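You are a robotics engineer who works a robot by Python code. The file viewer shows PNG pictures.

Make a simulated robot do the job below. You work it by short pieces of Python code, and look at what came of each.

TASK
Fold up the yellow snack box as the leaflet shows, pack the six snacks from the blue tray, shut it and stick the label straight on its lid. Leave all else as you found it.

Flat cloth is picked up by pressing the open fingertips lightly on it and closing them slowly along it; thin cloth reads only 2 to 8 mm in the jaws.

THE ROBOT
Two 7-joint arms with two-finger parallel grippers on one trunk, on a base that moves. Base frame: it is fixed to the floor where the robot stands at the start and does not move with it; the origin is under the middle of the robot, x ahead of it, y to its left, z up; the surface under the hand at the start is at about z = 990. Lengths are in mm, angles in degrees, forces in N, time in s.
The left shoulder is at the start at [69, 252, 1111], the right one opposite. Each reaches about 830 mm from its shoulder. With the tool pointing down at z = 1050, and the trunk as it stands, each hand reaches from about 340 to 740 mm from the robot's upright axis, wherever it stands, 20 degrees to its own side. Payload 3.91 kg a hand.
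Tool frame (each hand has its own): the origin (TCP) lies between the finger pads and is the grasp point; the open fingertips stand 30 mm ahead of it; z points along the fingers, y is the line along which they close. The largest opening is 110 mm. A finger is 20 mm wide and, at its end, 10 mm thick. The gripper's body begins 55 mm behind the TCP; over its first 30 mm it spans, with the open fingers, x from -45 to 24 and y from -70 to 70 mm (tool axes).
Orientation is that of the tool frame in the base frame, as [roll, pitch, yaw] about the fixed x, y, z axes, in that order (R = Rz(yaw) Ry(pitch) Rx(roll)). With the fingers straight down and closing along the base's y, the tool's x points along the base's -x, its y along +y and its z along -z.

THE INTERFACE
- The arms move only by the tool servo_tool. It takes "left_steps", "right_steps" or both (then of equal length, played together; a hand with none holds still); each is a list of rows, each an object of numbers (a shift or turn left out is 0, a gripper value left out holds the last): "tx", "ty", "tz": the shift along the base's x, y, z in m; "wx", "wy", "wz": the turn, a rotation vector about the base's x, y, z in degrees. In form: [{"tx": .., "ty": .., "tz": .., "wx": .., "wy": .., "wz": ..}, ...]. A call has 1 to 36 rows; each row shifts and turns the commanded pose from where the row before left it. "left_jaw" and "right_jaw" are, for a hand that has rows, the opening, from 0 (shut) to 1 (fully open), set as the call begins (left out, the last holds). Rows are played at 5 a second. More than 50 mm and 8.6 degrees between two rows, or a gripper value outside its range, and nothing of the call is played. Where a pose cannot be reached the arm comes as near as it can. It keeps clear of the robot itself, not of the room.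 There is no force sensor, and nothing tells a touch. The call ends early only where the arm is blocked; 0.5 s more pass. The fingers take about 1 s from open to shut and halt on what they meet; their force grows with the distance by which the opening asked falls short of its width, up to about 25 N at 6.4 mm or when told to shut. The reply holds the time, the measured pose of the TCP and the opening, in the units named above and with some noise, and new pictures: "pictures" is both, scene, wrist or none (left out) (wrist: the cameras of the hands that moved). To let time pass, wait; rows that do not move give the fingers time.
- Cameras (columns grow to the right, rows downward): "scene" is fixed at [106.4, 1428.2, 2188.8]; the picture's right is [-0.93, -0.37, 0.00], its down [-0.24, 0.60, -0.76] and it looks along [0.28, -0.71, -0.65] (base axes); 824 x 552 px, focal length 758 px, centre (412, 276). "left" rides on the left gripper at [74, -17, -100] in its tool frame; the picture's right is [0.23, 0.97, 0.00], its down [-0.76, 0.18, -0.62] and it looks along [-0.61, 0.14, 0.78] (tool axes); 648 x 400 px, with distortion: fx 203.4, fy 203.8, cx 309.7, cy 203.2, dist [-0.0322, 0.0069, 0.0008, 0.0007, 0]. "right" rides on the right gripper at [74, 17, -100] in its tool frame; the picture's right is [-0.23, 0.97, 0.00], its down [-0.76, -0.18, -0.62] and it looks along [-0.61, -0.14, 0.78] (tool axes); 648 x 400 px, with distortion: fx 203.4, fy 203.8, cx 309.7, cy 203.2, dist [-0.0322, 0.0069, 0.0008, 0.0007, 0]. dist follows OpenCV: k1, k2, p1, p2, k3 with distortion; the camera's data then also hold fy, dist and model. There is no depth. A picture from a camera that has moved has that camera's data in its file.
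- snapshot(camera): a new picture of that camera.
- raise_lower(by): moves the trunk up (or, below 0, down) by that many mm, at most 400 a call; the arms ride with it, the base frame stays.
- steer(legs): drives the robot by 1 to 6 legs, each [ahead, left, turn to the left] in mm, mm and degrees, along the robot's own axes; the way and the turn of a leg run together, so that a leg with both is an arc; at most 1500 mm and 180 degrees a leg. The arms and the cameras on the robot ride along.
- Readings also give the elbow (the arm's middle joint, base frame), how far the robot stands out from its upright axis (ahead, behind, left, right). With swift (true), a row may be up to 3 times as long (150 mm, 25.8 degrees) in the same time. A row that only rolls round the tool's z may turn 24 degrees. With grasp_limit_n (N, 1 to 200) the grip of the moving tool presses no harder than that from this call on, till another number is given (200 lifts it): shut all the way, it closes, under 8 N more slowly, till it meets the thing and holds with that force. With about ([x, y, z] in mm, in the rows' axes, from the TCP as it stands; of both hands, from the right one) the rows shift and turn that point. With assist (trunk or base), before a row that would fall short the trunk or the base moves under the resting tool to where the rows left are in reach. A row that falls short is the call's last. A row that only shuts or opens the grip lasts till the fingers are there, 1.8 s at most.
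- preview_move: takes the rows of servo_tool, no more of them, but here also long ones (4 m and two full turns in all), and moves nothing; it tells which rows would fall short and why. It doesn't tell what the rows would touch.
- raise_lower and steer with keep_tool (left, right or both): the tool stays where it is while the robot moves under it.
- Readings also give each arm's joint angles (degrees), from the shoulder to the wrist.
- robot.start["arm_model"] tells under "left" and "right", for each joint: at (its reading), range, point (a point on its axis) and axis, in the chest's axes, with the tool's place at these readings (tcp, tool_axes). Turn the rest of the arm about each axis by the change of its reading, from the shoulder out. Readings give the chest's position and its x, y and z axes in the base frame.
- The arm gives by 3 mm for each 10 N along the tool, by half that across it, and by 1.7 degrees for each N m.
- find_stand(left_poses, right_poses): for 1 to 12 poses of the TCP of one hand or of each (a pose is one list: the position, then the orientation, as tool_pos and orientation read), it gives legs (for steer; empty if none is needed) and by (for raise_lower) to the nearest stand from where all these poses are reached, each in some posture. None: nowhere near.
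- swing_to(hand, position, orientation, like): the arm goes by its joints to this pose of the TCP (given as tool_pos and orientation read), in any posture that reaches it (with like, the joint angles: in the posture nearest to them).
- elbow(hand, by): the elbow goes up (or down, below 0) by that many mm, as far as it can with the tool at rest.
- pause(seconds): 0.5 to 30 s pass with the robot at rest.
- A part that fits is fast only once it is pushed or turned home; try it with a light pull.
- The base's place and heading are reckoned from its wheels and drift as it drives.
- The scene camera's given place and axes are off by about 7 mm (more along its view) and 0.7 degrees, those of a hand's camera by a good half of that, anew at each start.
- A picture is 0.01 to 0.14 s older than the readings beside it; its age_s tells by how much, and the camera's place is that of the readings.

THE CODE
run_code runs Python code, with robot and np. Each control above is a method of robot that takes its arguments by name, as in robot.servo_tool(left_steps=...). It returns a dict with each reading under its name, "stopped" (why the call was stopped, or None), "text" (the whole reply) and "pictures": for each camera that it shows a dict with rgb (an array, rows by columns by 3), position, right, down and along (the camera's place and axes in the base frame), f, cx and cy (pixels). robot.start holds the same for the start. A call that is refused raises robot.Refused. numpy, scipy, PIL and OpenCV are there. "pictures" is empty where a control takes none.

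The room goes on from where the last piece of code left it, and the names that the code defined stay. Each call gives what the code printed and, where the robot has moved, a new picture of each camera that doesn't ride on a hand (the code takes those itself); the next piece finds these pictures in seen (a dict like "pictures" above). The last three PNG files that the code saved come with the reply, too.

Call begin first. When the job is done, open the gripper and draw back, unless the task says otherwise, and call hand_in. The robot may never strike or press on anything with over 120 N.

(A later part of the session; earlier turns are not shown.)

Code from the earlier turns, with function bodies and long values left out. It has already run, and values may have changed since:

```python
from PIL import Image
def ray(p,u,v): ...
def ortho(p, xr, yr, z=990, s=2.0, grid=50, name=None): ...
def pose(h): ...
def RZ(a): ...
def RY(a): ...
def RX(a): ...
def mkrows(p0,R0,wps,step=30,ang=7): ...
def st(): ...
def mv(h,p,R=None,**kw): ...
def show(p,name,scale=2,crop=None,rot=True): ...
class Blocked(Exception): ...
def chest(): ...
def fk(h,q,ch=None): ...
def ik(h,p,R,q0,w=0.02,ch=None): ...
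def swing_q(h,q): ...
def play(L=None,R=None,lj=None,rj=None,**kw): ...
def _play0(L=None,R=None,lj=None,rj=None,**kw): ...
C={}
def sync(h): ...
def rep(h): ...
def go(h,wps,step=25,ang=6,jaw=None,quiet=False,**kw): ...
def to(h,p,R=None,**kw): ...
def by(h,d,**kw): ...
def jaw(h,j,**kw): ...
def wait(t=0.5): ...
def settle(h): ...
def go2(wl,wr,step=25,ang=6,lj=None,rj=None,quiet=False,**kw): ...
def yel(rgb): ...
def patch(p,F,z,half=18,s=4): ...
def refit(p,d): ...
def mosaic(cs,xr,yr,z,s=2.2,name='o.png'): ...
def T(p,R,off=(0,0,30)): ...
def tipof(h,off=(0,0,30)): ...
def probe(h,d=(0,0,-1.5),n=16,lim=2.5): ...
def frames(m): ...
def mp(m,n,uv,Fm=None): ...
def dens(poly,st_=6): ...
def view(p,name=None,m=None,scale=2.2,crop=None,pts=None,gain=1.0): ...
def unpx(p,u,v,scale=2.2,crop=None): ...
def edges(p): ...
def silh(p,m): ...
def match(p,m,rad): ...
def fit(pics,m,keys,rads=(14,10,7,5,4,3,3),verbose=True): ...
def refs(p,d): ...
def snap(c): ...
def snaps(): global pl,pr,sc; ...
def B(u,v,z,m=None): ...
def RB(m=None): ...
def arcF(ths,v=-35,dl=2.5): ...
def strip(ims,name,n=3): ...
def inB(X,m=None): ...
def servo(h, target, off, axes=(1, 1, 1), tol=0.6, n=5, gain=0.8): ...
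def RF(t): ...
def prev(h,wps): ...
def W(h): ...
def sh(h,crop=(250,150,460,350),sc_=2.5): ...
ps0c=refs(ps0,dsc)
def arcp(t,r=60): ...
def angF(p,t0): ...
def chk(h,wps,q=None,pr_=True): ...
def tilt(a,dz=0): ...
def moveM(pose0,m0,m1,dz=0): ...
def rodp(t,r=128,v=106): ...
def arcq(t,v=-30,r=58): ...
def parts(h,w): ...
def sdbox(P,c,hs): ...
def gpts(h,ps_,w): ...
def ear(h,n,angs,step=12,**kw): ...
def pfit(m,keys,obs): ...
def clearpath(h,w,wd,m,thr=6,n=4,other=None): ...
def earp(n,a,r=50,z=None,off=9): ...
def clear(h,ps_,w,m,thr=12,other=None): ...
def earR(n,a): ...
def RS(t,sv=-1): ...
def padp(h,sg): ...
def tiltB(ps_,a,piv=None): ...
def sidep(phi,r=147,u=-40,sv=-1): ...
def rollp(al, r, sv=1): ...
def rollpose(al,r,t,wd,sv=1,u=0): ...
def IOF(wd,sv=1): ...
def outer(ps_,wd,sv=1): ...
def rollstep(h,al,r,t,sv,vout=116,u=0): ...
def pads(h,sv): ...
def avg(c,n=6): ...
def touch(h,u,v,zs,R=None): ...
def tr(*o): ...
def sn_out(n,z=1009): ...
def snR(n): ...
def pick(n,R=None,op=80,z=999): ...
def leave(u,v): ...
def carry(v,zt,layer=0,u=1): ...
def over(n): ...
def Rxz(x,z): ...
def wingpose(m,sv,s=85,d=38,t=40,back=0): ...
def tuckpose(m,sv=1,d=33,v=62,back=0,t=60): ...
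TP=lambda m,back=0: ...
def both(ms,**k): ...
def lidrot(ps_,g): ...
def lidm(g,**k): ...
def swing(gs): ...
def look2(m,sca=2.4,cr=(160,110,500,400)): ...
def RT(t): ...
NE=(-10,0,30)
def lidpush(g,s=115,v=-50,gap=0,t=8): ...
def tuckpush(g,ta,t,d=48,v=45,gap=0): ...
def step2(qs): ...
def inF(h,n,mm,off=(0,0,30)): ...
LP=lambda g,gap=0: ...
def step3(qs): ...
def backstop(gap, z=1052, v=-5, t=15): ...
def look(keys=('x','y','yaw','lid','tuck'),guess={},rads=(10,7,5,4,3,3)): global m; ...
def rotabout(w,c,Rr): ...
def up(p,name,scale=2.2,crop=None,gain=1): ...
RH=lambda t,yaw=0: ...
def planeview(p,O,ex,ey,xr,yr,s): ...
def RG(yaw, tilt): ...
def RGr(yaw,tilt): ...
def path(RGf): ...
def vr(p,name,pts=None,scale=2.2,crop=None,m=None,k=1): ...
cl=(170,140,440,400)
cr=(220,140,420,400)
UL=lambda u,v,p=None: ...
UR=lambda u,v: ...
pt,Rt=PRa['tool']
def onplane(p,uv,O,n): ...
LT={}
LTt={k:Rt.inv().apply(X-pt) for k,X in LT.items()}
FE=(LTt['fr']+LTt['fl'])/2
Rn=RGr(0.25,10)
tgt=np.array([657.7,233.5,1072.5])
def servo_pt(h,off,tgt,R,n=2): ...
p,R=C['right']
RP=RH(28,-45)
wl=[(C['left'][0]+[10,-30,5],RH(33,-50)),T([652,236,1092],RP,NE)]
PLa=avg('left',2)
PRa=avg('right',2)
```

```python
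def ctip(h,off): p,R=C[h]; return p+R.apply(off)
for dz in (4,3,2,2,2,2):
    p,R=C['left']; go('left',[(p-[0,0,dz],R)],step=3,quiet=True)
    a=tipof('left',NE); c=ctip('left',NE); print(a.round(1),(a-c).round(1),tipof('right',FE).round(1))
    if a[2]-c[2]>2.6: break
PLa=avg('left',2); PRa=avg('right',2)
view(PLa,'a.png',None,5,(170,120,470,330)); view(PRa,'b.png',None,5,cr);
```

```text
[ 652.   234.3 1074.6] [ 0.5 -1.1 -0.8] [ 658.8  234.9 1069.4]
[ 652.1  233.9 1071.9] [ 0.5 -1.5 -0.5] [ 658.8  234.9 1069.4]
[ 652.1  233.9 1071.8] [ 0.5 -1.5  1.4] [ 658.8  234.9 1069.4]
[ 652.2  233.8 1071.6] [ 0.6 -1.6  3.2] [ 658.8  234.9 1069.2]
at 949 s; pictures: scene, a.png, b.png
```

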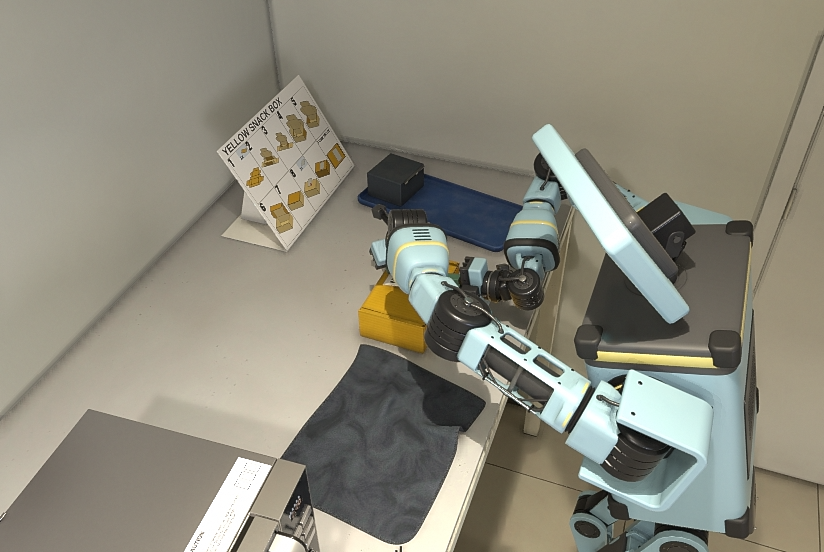

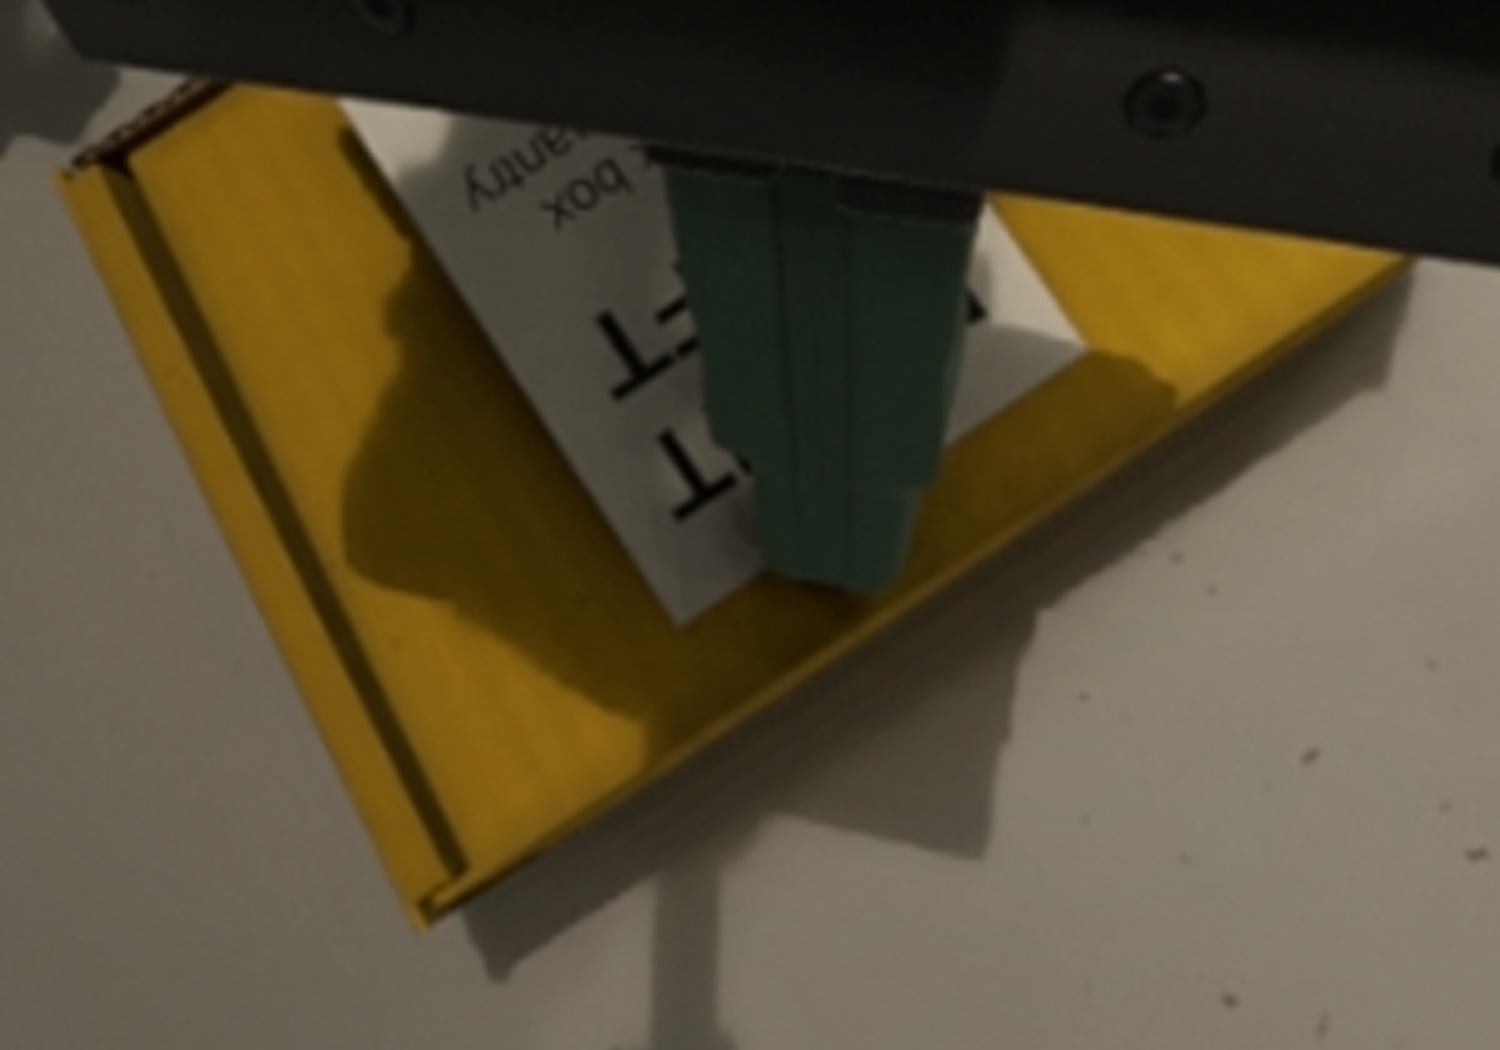

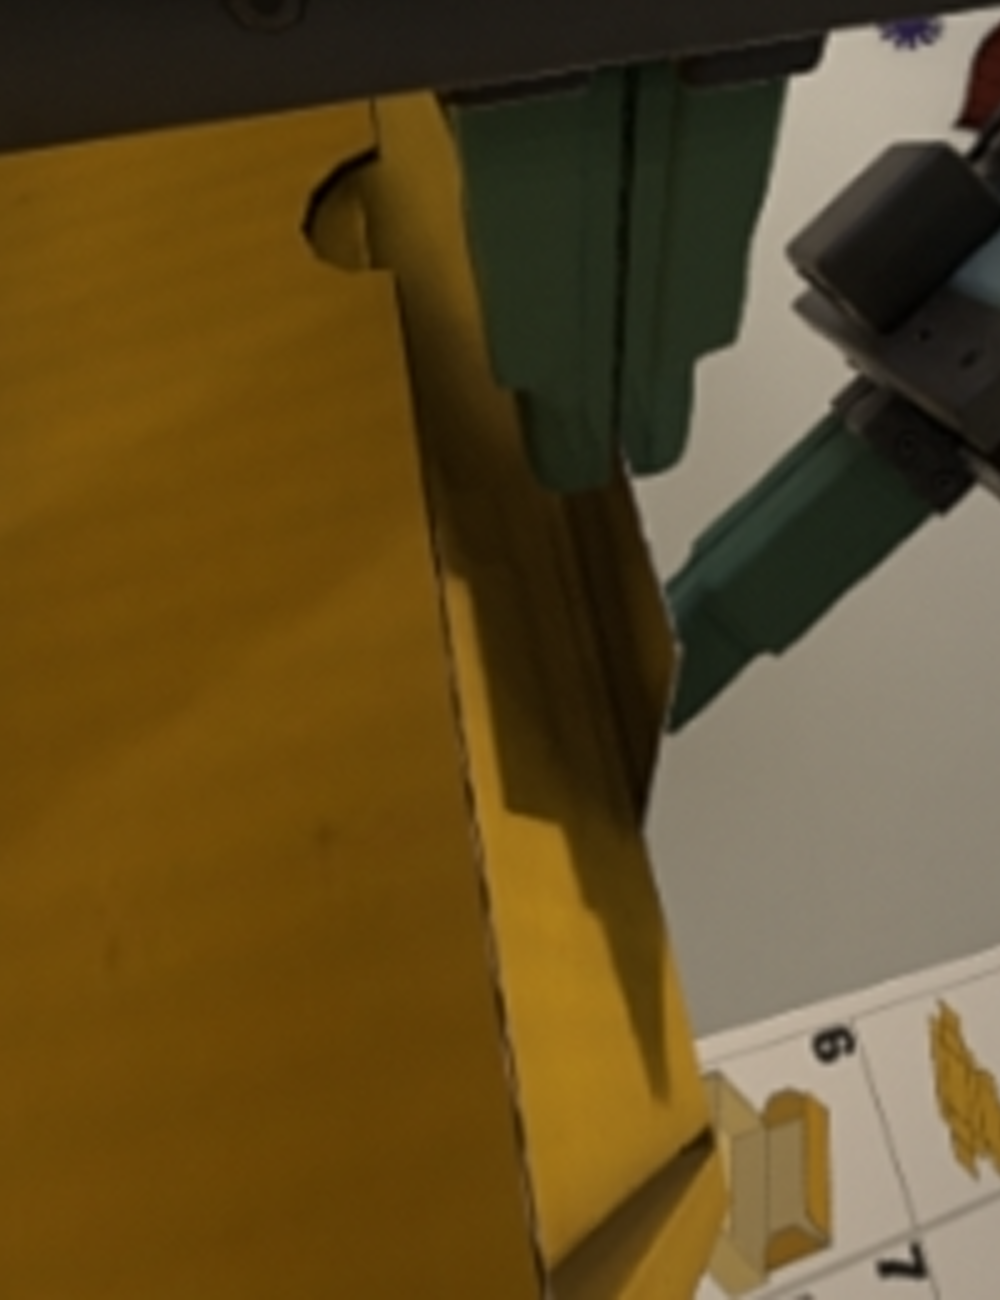

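```python
jaw('right',0.055); print(W('right'))
PR1=snap('right')
p,R=C['right']; go('right',[(p+[-10,0,0],R),(p+[-24,0,0],R)],step=2.5)
PR2=snap('right'); PLa=avg('left',2)
print(tipof('left',NE).round(1))
im=np.hstack([view(PR1,None,None,4,cr),view(PR2,None,None,4,cr)]); Image.fromarray(im).save('b.png')
view(PLa,'a.png',None,5,(170,120,470,330));
```

```text
5.9
right at [ 506.3  237.5 1092.1] err [-0.8  1.8  1.4] rot [ 0.  -0.1 -0. ] w 5.8 J [ 112   35 -117  138   -1  -99   22]
[ 650.5  234.8 1069.8]
at 952 s; pictures: scene, b.png, a.png
```

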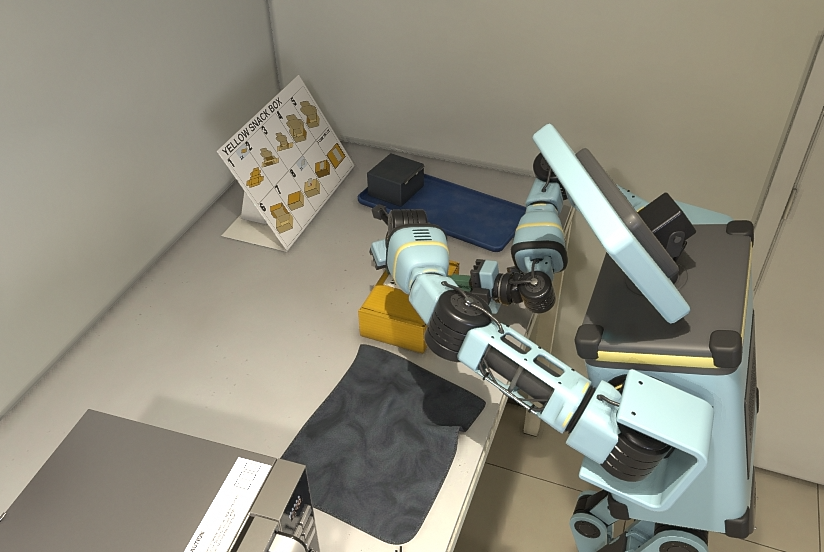

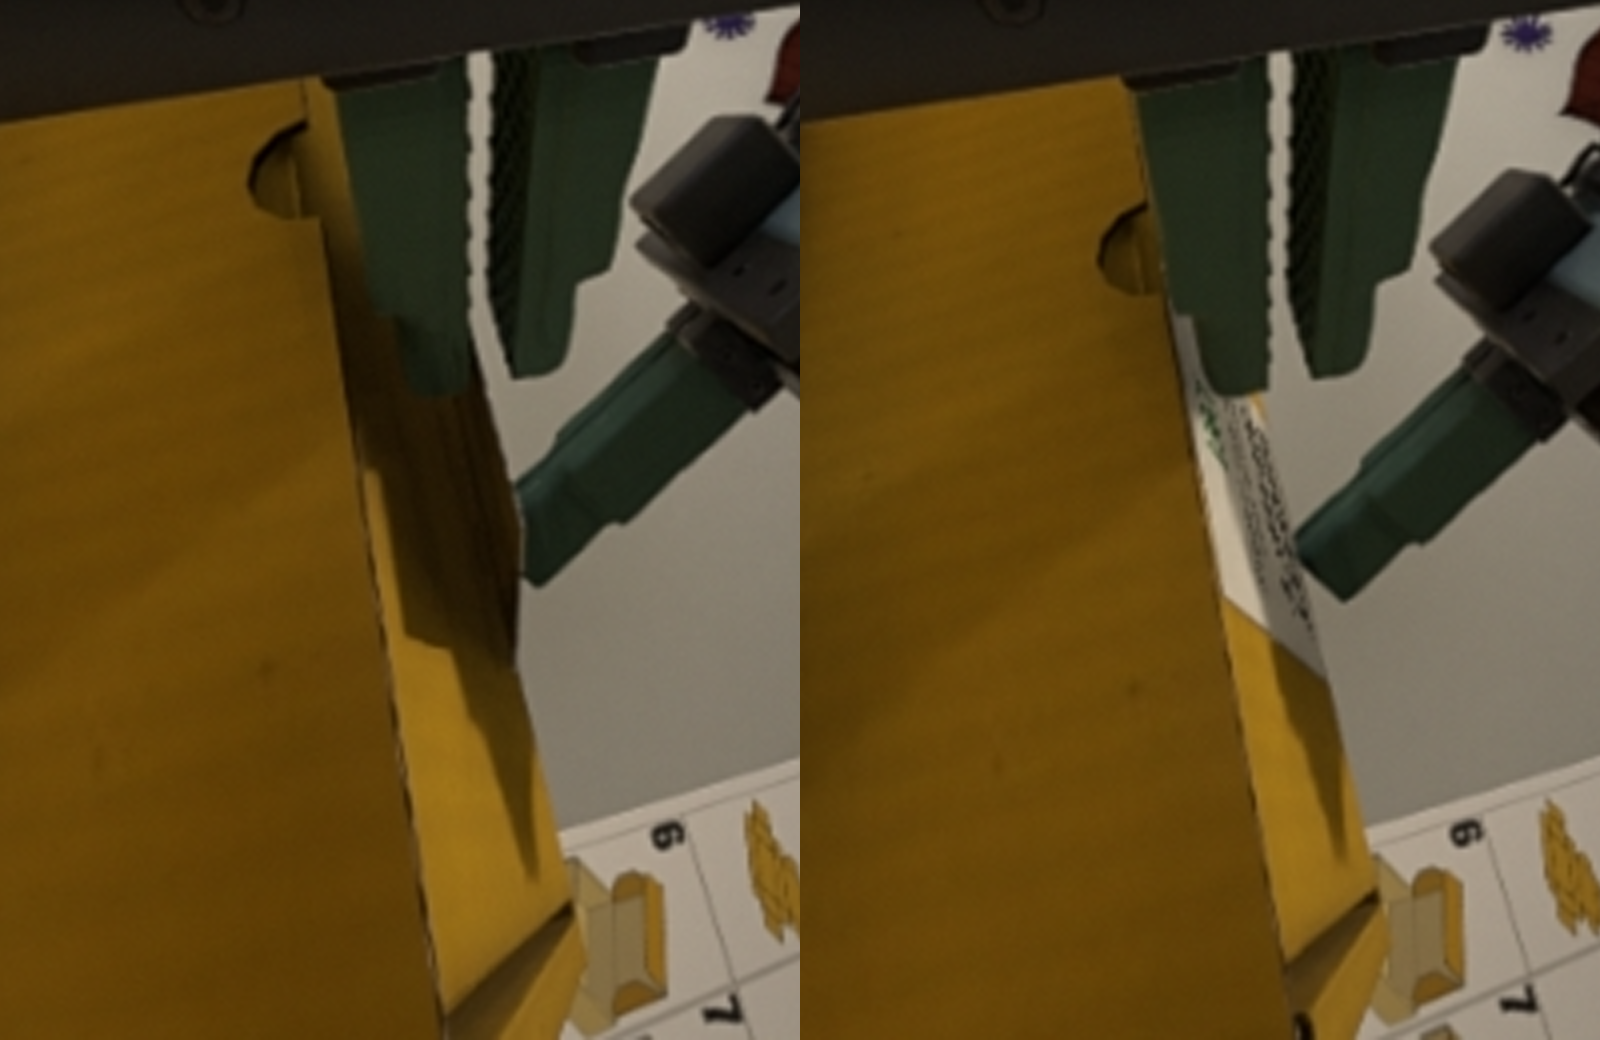

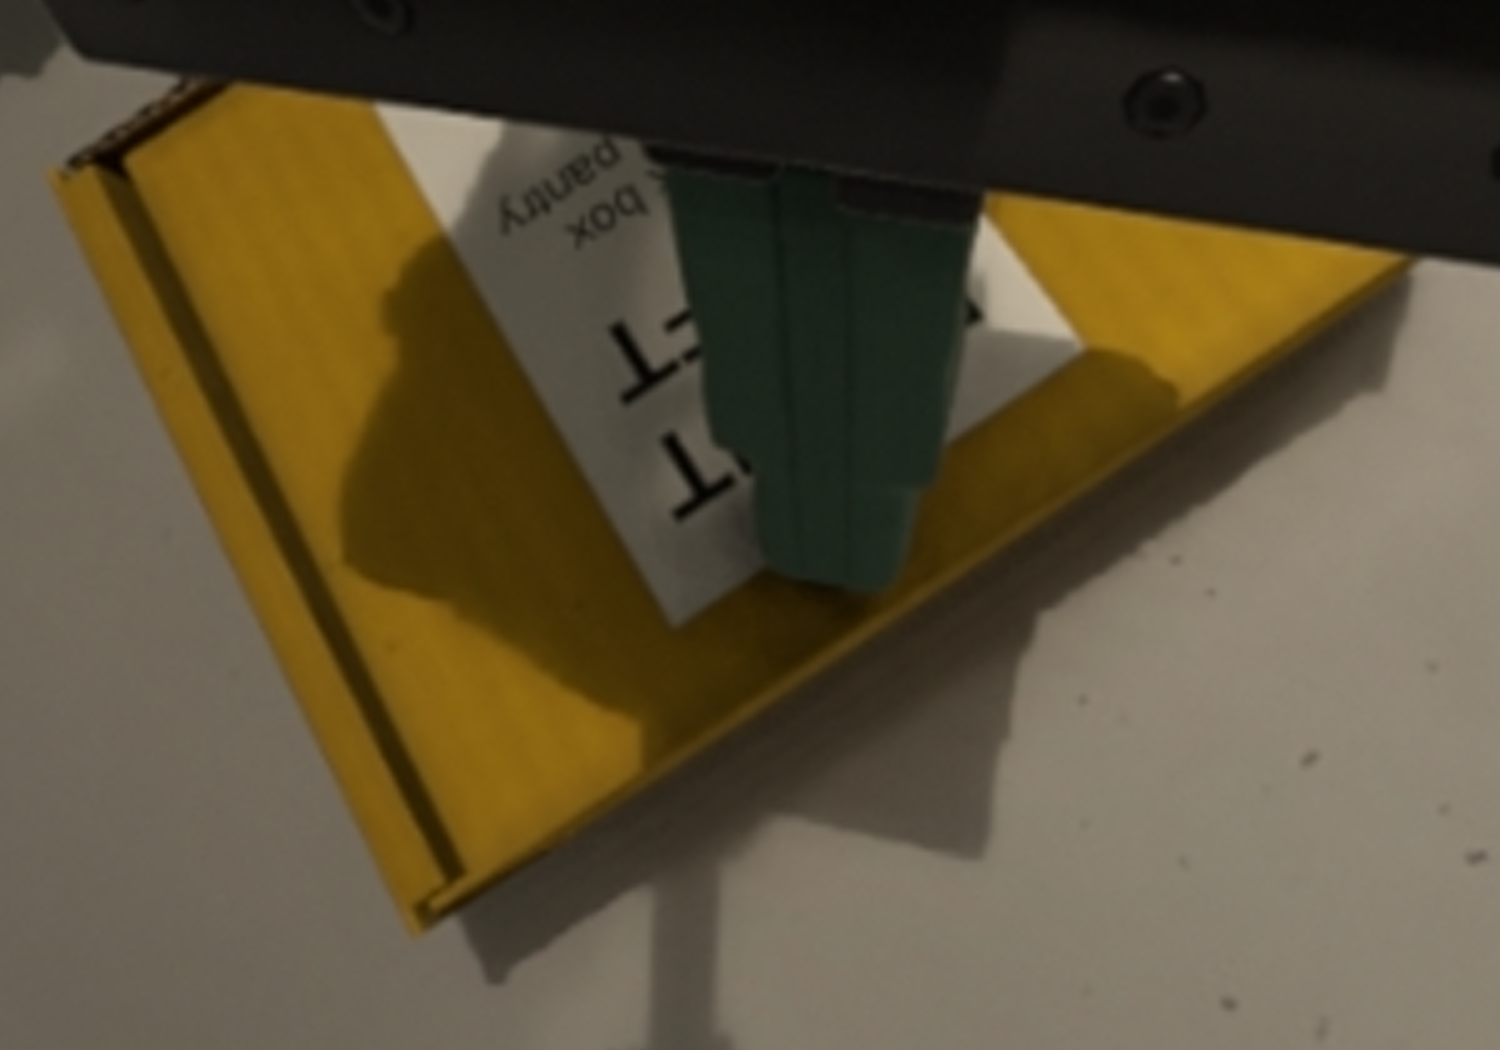

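```python
p,R=C['right']; wr=[(p+[0,0,30],R),(p+[10,-80,60],R),(p+[70,-200,80],R)]
chk('right',wr); go('right',wr,step=15)
def press(h,thr=4.0,maxd=14,d0=2):
    tot=0
    while tot<maxd:
        p,R=C[h]; go(h,[(p-[0,0,d0],R)],step=3,quiet=True); tot+=d0
        a=tipof(h,NE); c=ctip(h,NE)
        if a[2]-c[2]>thr: break
    p,R=C[h]; go(h,[(p,R)]*3,quiet=True)
    print('pressed',tipof(h,NE).round(1),(tipof(h,NE)-ctip(h,NE)).round(1))
press('left')
p,R=C['left']; go('left',[(p+[0,0,15],R)],step=5)
go('left',[(np.array([606,357,1145.]),RH(38,-55))],step=15); jaw('left',1.0)
PLa=avg('left',6); ortho(PLa,(500,700),(120,390),1069,5,10,'c.png');
```

```text
[ 115   37 -114  140    3  -98   20] err 0.0 elbow [ 354.  -56. 1251.] wrist [ 320.  235. 1154.]
[ 122   56 -116  143    4  -83   14] err 0.0 elbow [ 277. -138. 1265.] wrist [ 330.  155. 1184.]
[ 129   74 -118  129    6  -52    4] err 0.0 elbow [ 184. -190. 1251.] wrist [ 390.   35. 1204.]
right at [ 576.7   35.8 1172.2] err [-0.4  0.1  1.5] rot [ 0.  -0.1 -0. ] w 5.8 J [ 129   74 -118  130    7  -53    3]
pressed [ 652.   234.9 1071. ] [ 0.5 -0.4  6.6]
left at [ 648.5  239.  1108.9] err [ 0.7 -0.1 -1.7] rot [ 0.3 -0.1  0.2] w 0.1 J [ 120   -9 -103   50  -77   60   14]
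left at [ 606.9  357.5 1143.8] err [ 0.9  0.5 -1.2] rot [ 0.2 -0.3  0.5] w 0.1 J [ 125   21 -103   89  -82   47   14]
at 963 s; pictures: scene, c.png
```

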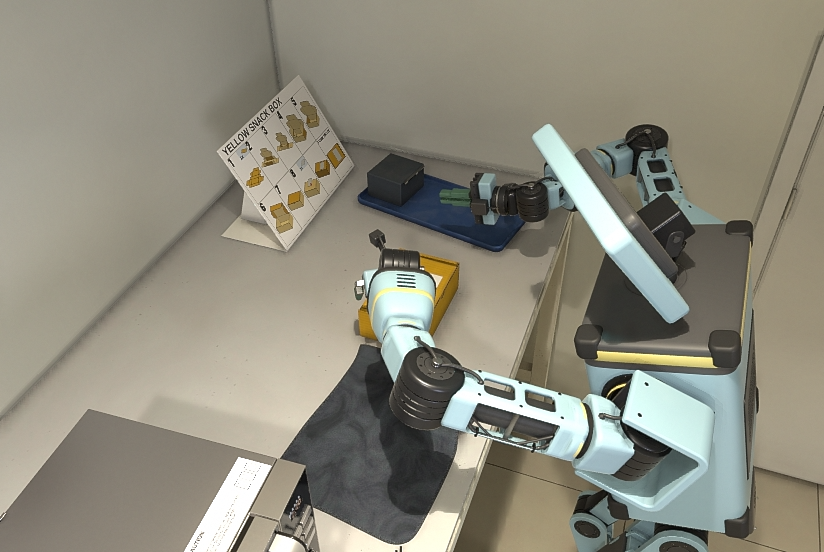

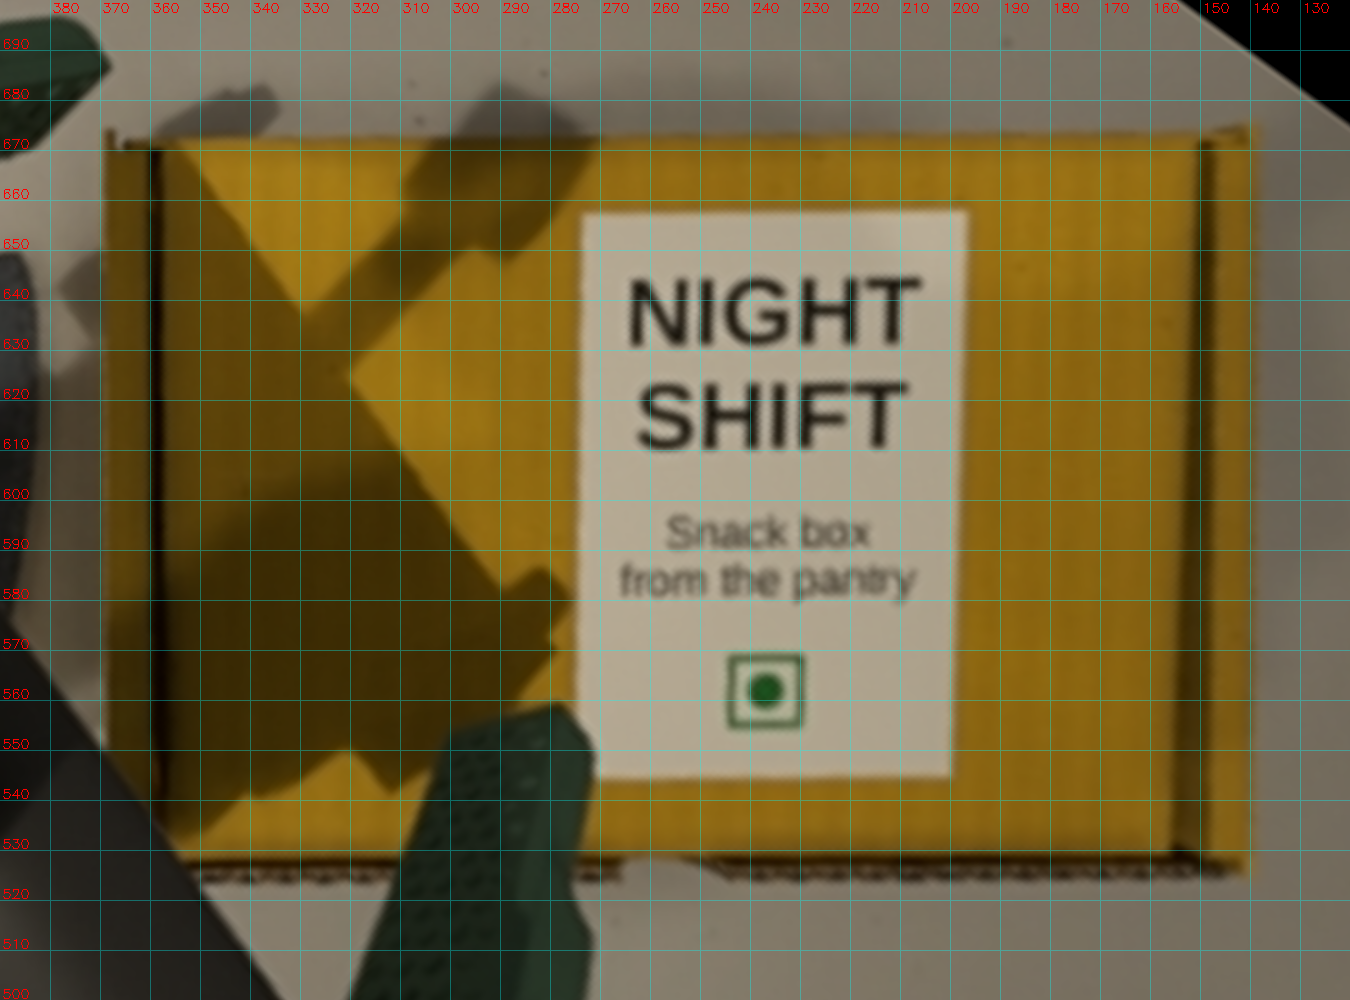

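```python
RP=RH(25,-40)
go('left',[(C['left'][0]+[0,-30,0],RH(32,-48))],step=15,jaw=0.0)
for (u,v) in [(0,0),(-42,22),(-42,-22),(0,-24),(40,-22),(40,22),(0,24)]:
    zt=1068+u*0.03
    X=np.array([601+u,235.5+v,zt+14]); Rr=RP if u<30 else RH(30,-40)
    go('left',[T(X,Rr,NE)],step=12,quiet=True)
    go('left',[T(X-[0,0,11],Rr,NE)],step=4,quiet=True)
    press('left',thr=3.5,maxd=12,d0=2.5)
    go('left',[T(X,Rr,NE)],step=8,quiet=True)
go('left',[(np.array([610,367,1145.]),RH(38,-55))],step=15); jaw('left',1.0)
PLa=avg('left',6); ortho(PLa,(500,700),(120,390),1069,5,10,'c.png');
```

```text
left at [ 606.7  324.5 1142.7] err [ 0.7 -2.5 -2.3] rot [ 0.2 -0.3  0.3] w 21.5 J [ 127   12 -106   82  -80   52   23]
pressed [ 602.9  234.2 1069. ] [ 1.9 -1.3  5.5]
pressed [ 560.4  257.3 1066.6] [ 1.4 -0.2  4.4]
pressed [ 559.8  213.3 1067.2] [ 0.8 -0.2  5. ]
pressed [ 601.5  211.9 1069.2] [0.5 0.4 5.7]
pressed [ 642.   212.6 1070.9] [ 1.  -0.9  3.7]
pressed [ 642.1  257.1 1070.3] [ 1.1 -0.4  5.6]
pressed [ 602.1  259.3 1068.4] [ 1.1 -0.2  4.9]
left at [ 611.1  366.2 1143.8] err [ 1.1 -0.8 -1.2] rot [ 0.3 -0.   0. ] w 0.1 J [ 125   22 -103   89  -80   47   12]
at 1006 s; pictures: scene, c.png
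```

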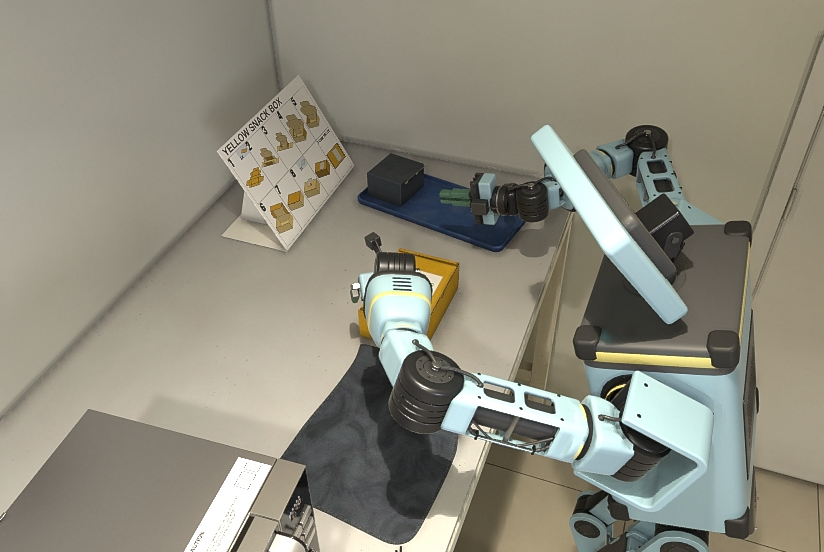

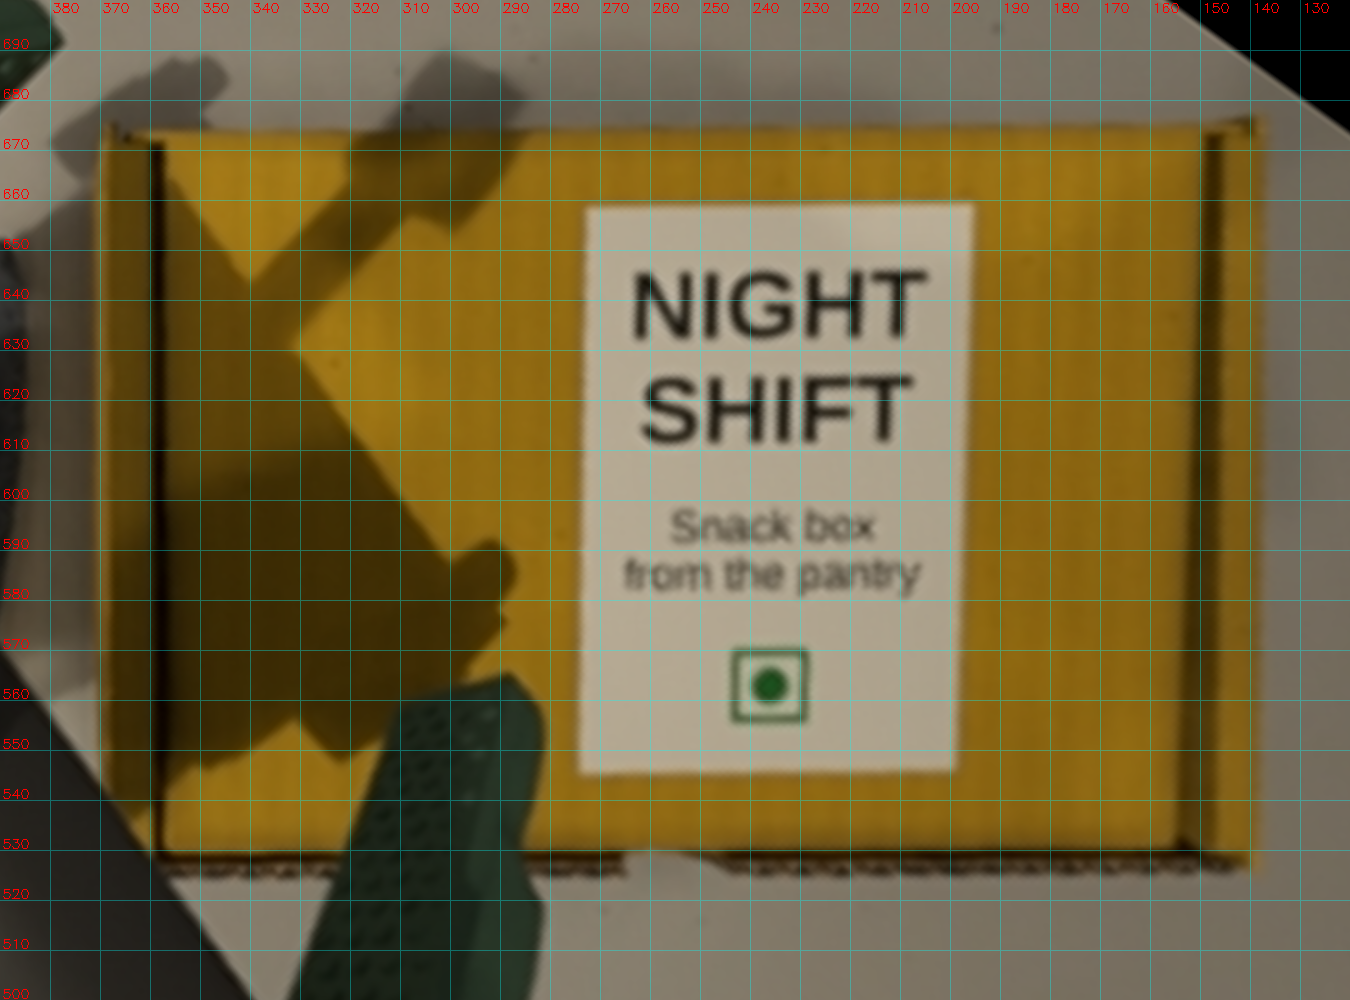

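```python
go('left',[(np.array([600,330,1200.]),RH(38,-35)),(np.array([560,290,1230.]),RH(40,-25))],step=20)
SC=avg('scene',6)
a=ortho(ps0c,(320,780),(330,920),992,1.5,50); b=ortho(SC,(320,780),(330,920),992,1.5,50)
Image.fromarray(np.hstack([a,b])).save('a.png')
a=view(ps0c,None,None,3.5,(250,320,510,552)); b=view(SC,None,None,3.5,(250,320,510,552)); Image.fromarray(np.hstack([a,b])).save('b.png')
view(ps0c,'c.png',None,1.6);
```

```text
left at [ 560.5  289.  1229. ] err [ 0.5 -1.  -1. ] rot [ 0.1 -0.1  0.1] w 109.5 J [ 144    6 -107   90  -89   58   64]
at 1008 s; pictures: scene, a.png, b.png, c.png
```

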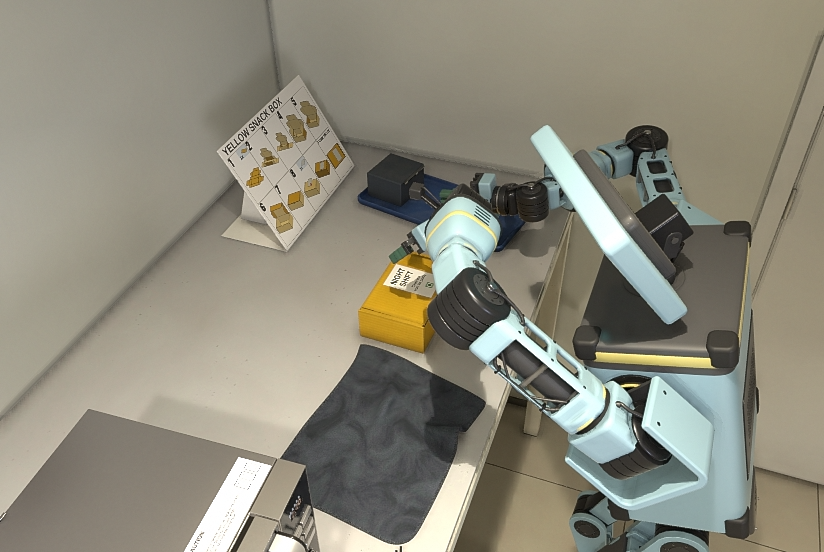

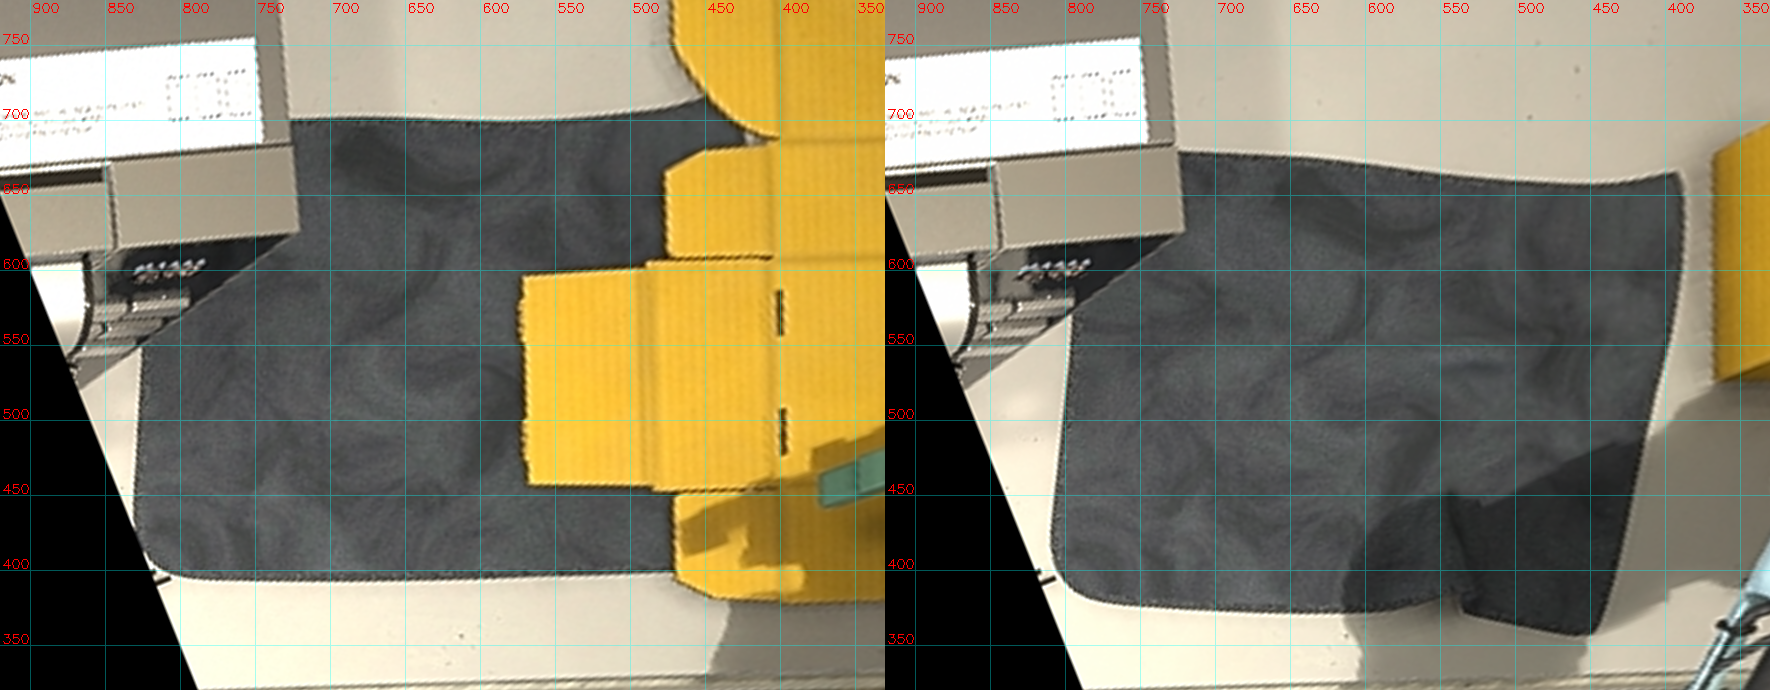

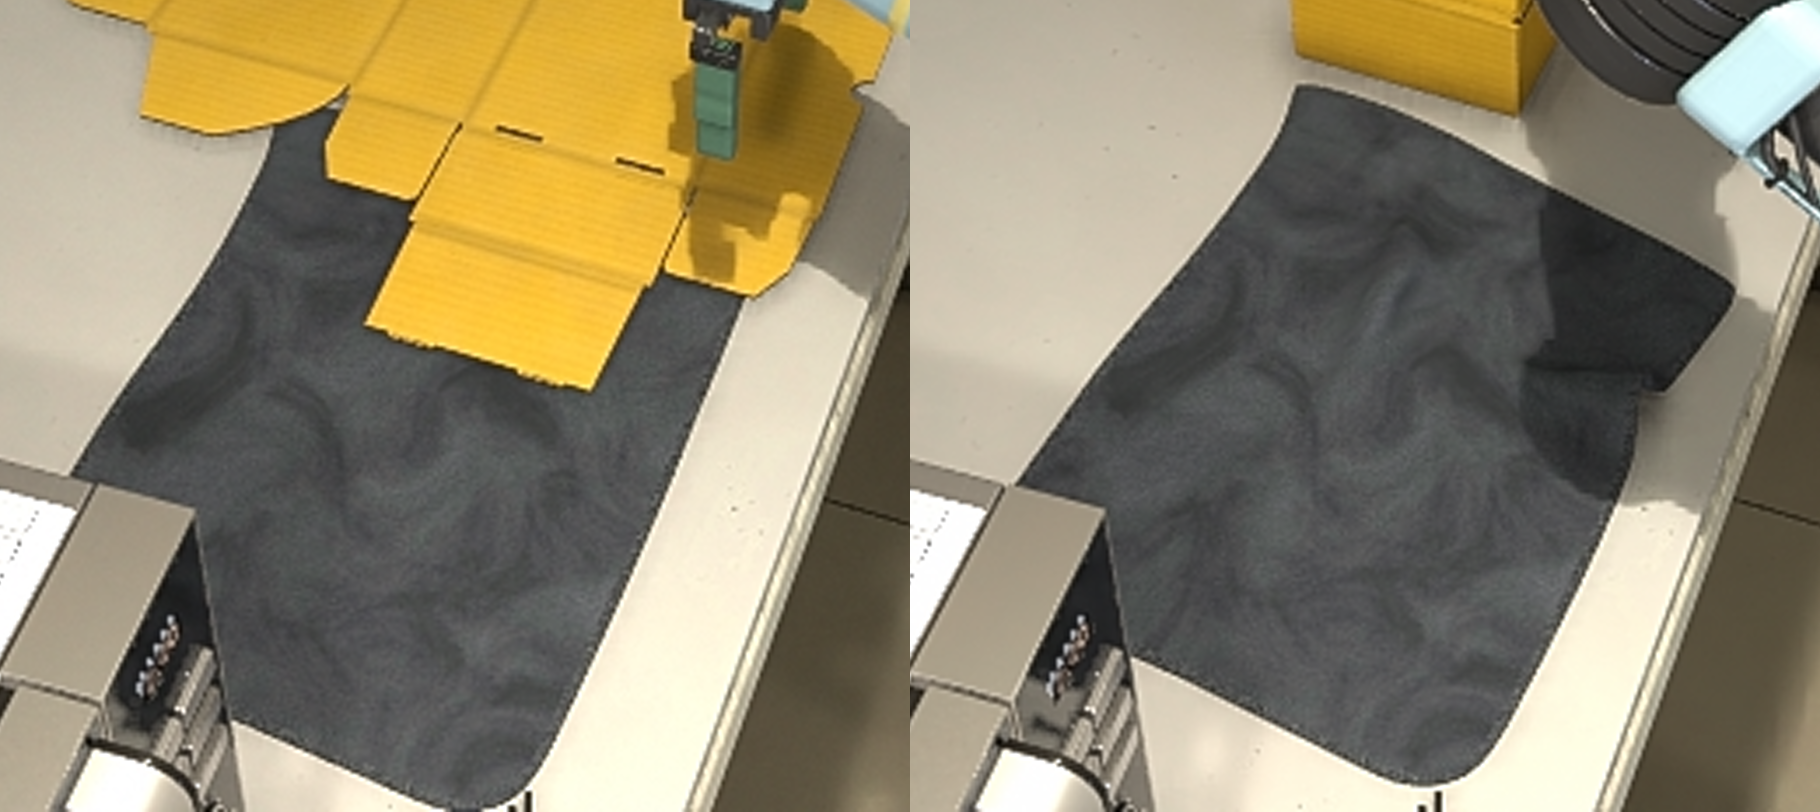

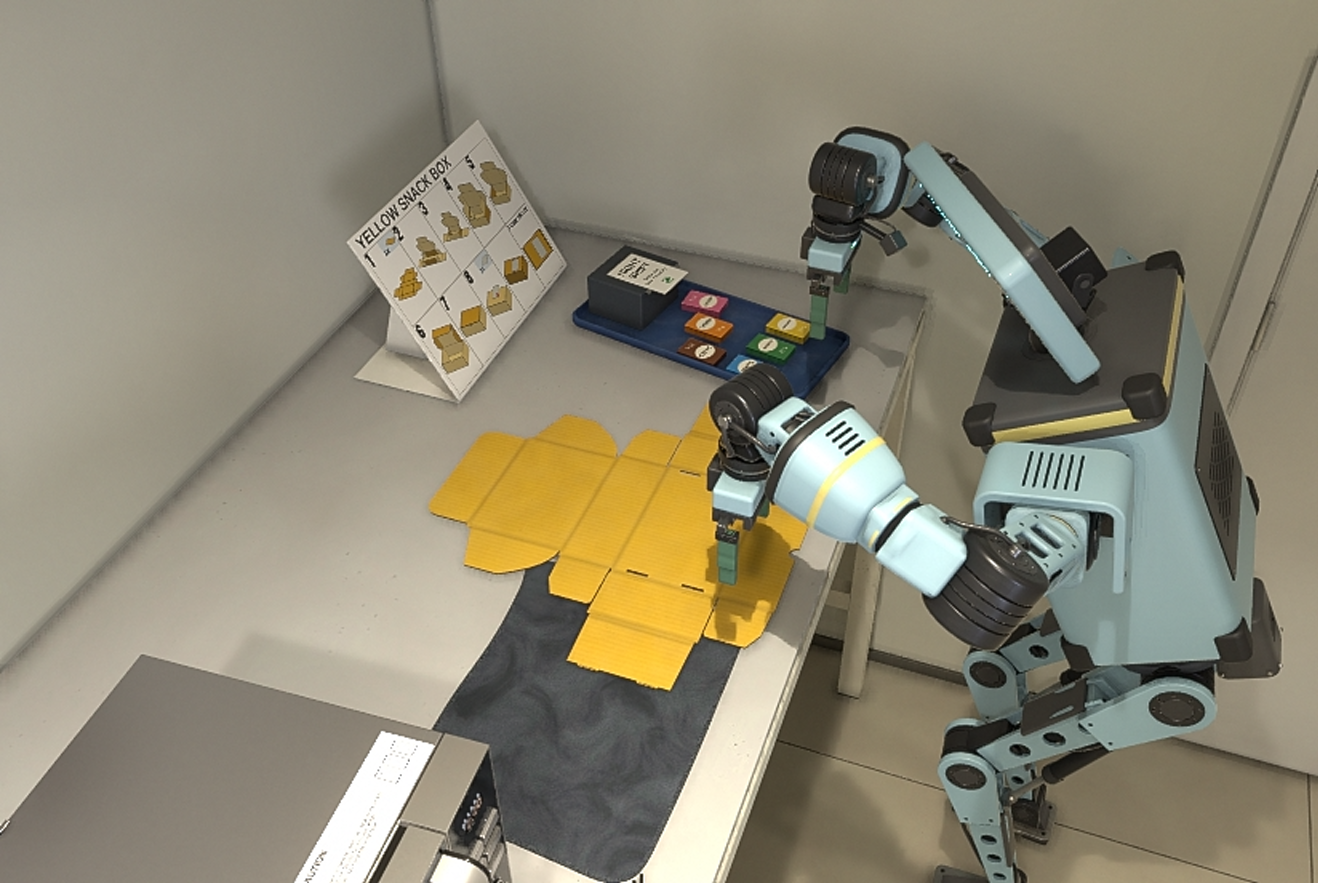

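```python
for (u,v) in [(303,466),(90,409)]:
    o,d=ray(SC,u,v); print((o+d*(885-o[1])/d[1]).round())
wl=[(np.array([560,450,1220.]),RH(40,-15)),(np.array([520,590,1200.]),RH(45,0))]
chk('left',wl)
go('left',wl,step=20); st()
PM=avg('left',4); view(PM,'a.png'); ortho(PM,(320,780),(330,950),992,2,50,'b.png');
```

```text
[ 511.  885. 1262.]
[ 918.  885. 1210.]
[ 148   28 -113  109  -94   59   69] err 0.0 elbow [ 314.  759. 1411.] wrist [ 442.  482. 1366.]
[ 155   49 -122  129 -108   66   83] err 0.0 elbow [ 247.  861. 1383.] wrist [ 386.  590. 1334.]
left at [ 520.6  590.  1199.5] err [ 0.6  0.  -0.5] rot [ 0.1  0.1 -0.1] w 109.5 J [ 149   51 -116  128 -110   70   81]
left [520.6, 590.0, 1199.5] [-179.9, -44.9, -0.2] w 109.5 J [148.7, 51.1, -115.5, 128.5, -109.5, 70.0, 81.3] E [254.8, 867.6, 1366.4]
right [578.1, 35.6, 1170.8] [-99.9, 0.0, -89.8] w 5.8 J [128.9, 74.1, -118.1, 129.4, 6.4, -52.6, 3.5] E [185.0, -191.2, 1251.7]
chest [55.4, 374.3, 1225.5] base [44.6, 373.8, -0.3] t 1012.4
at 1012 s; pictures: scene, a.png, b.png
```

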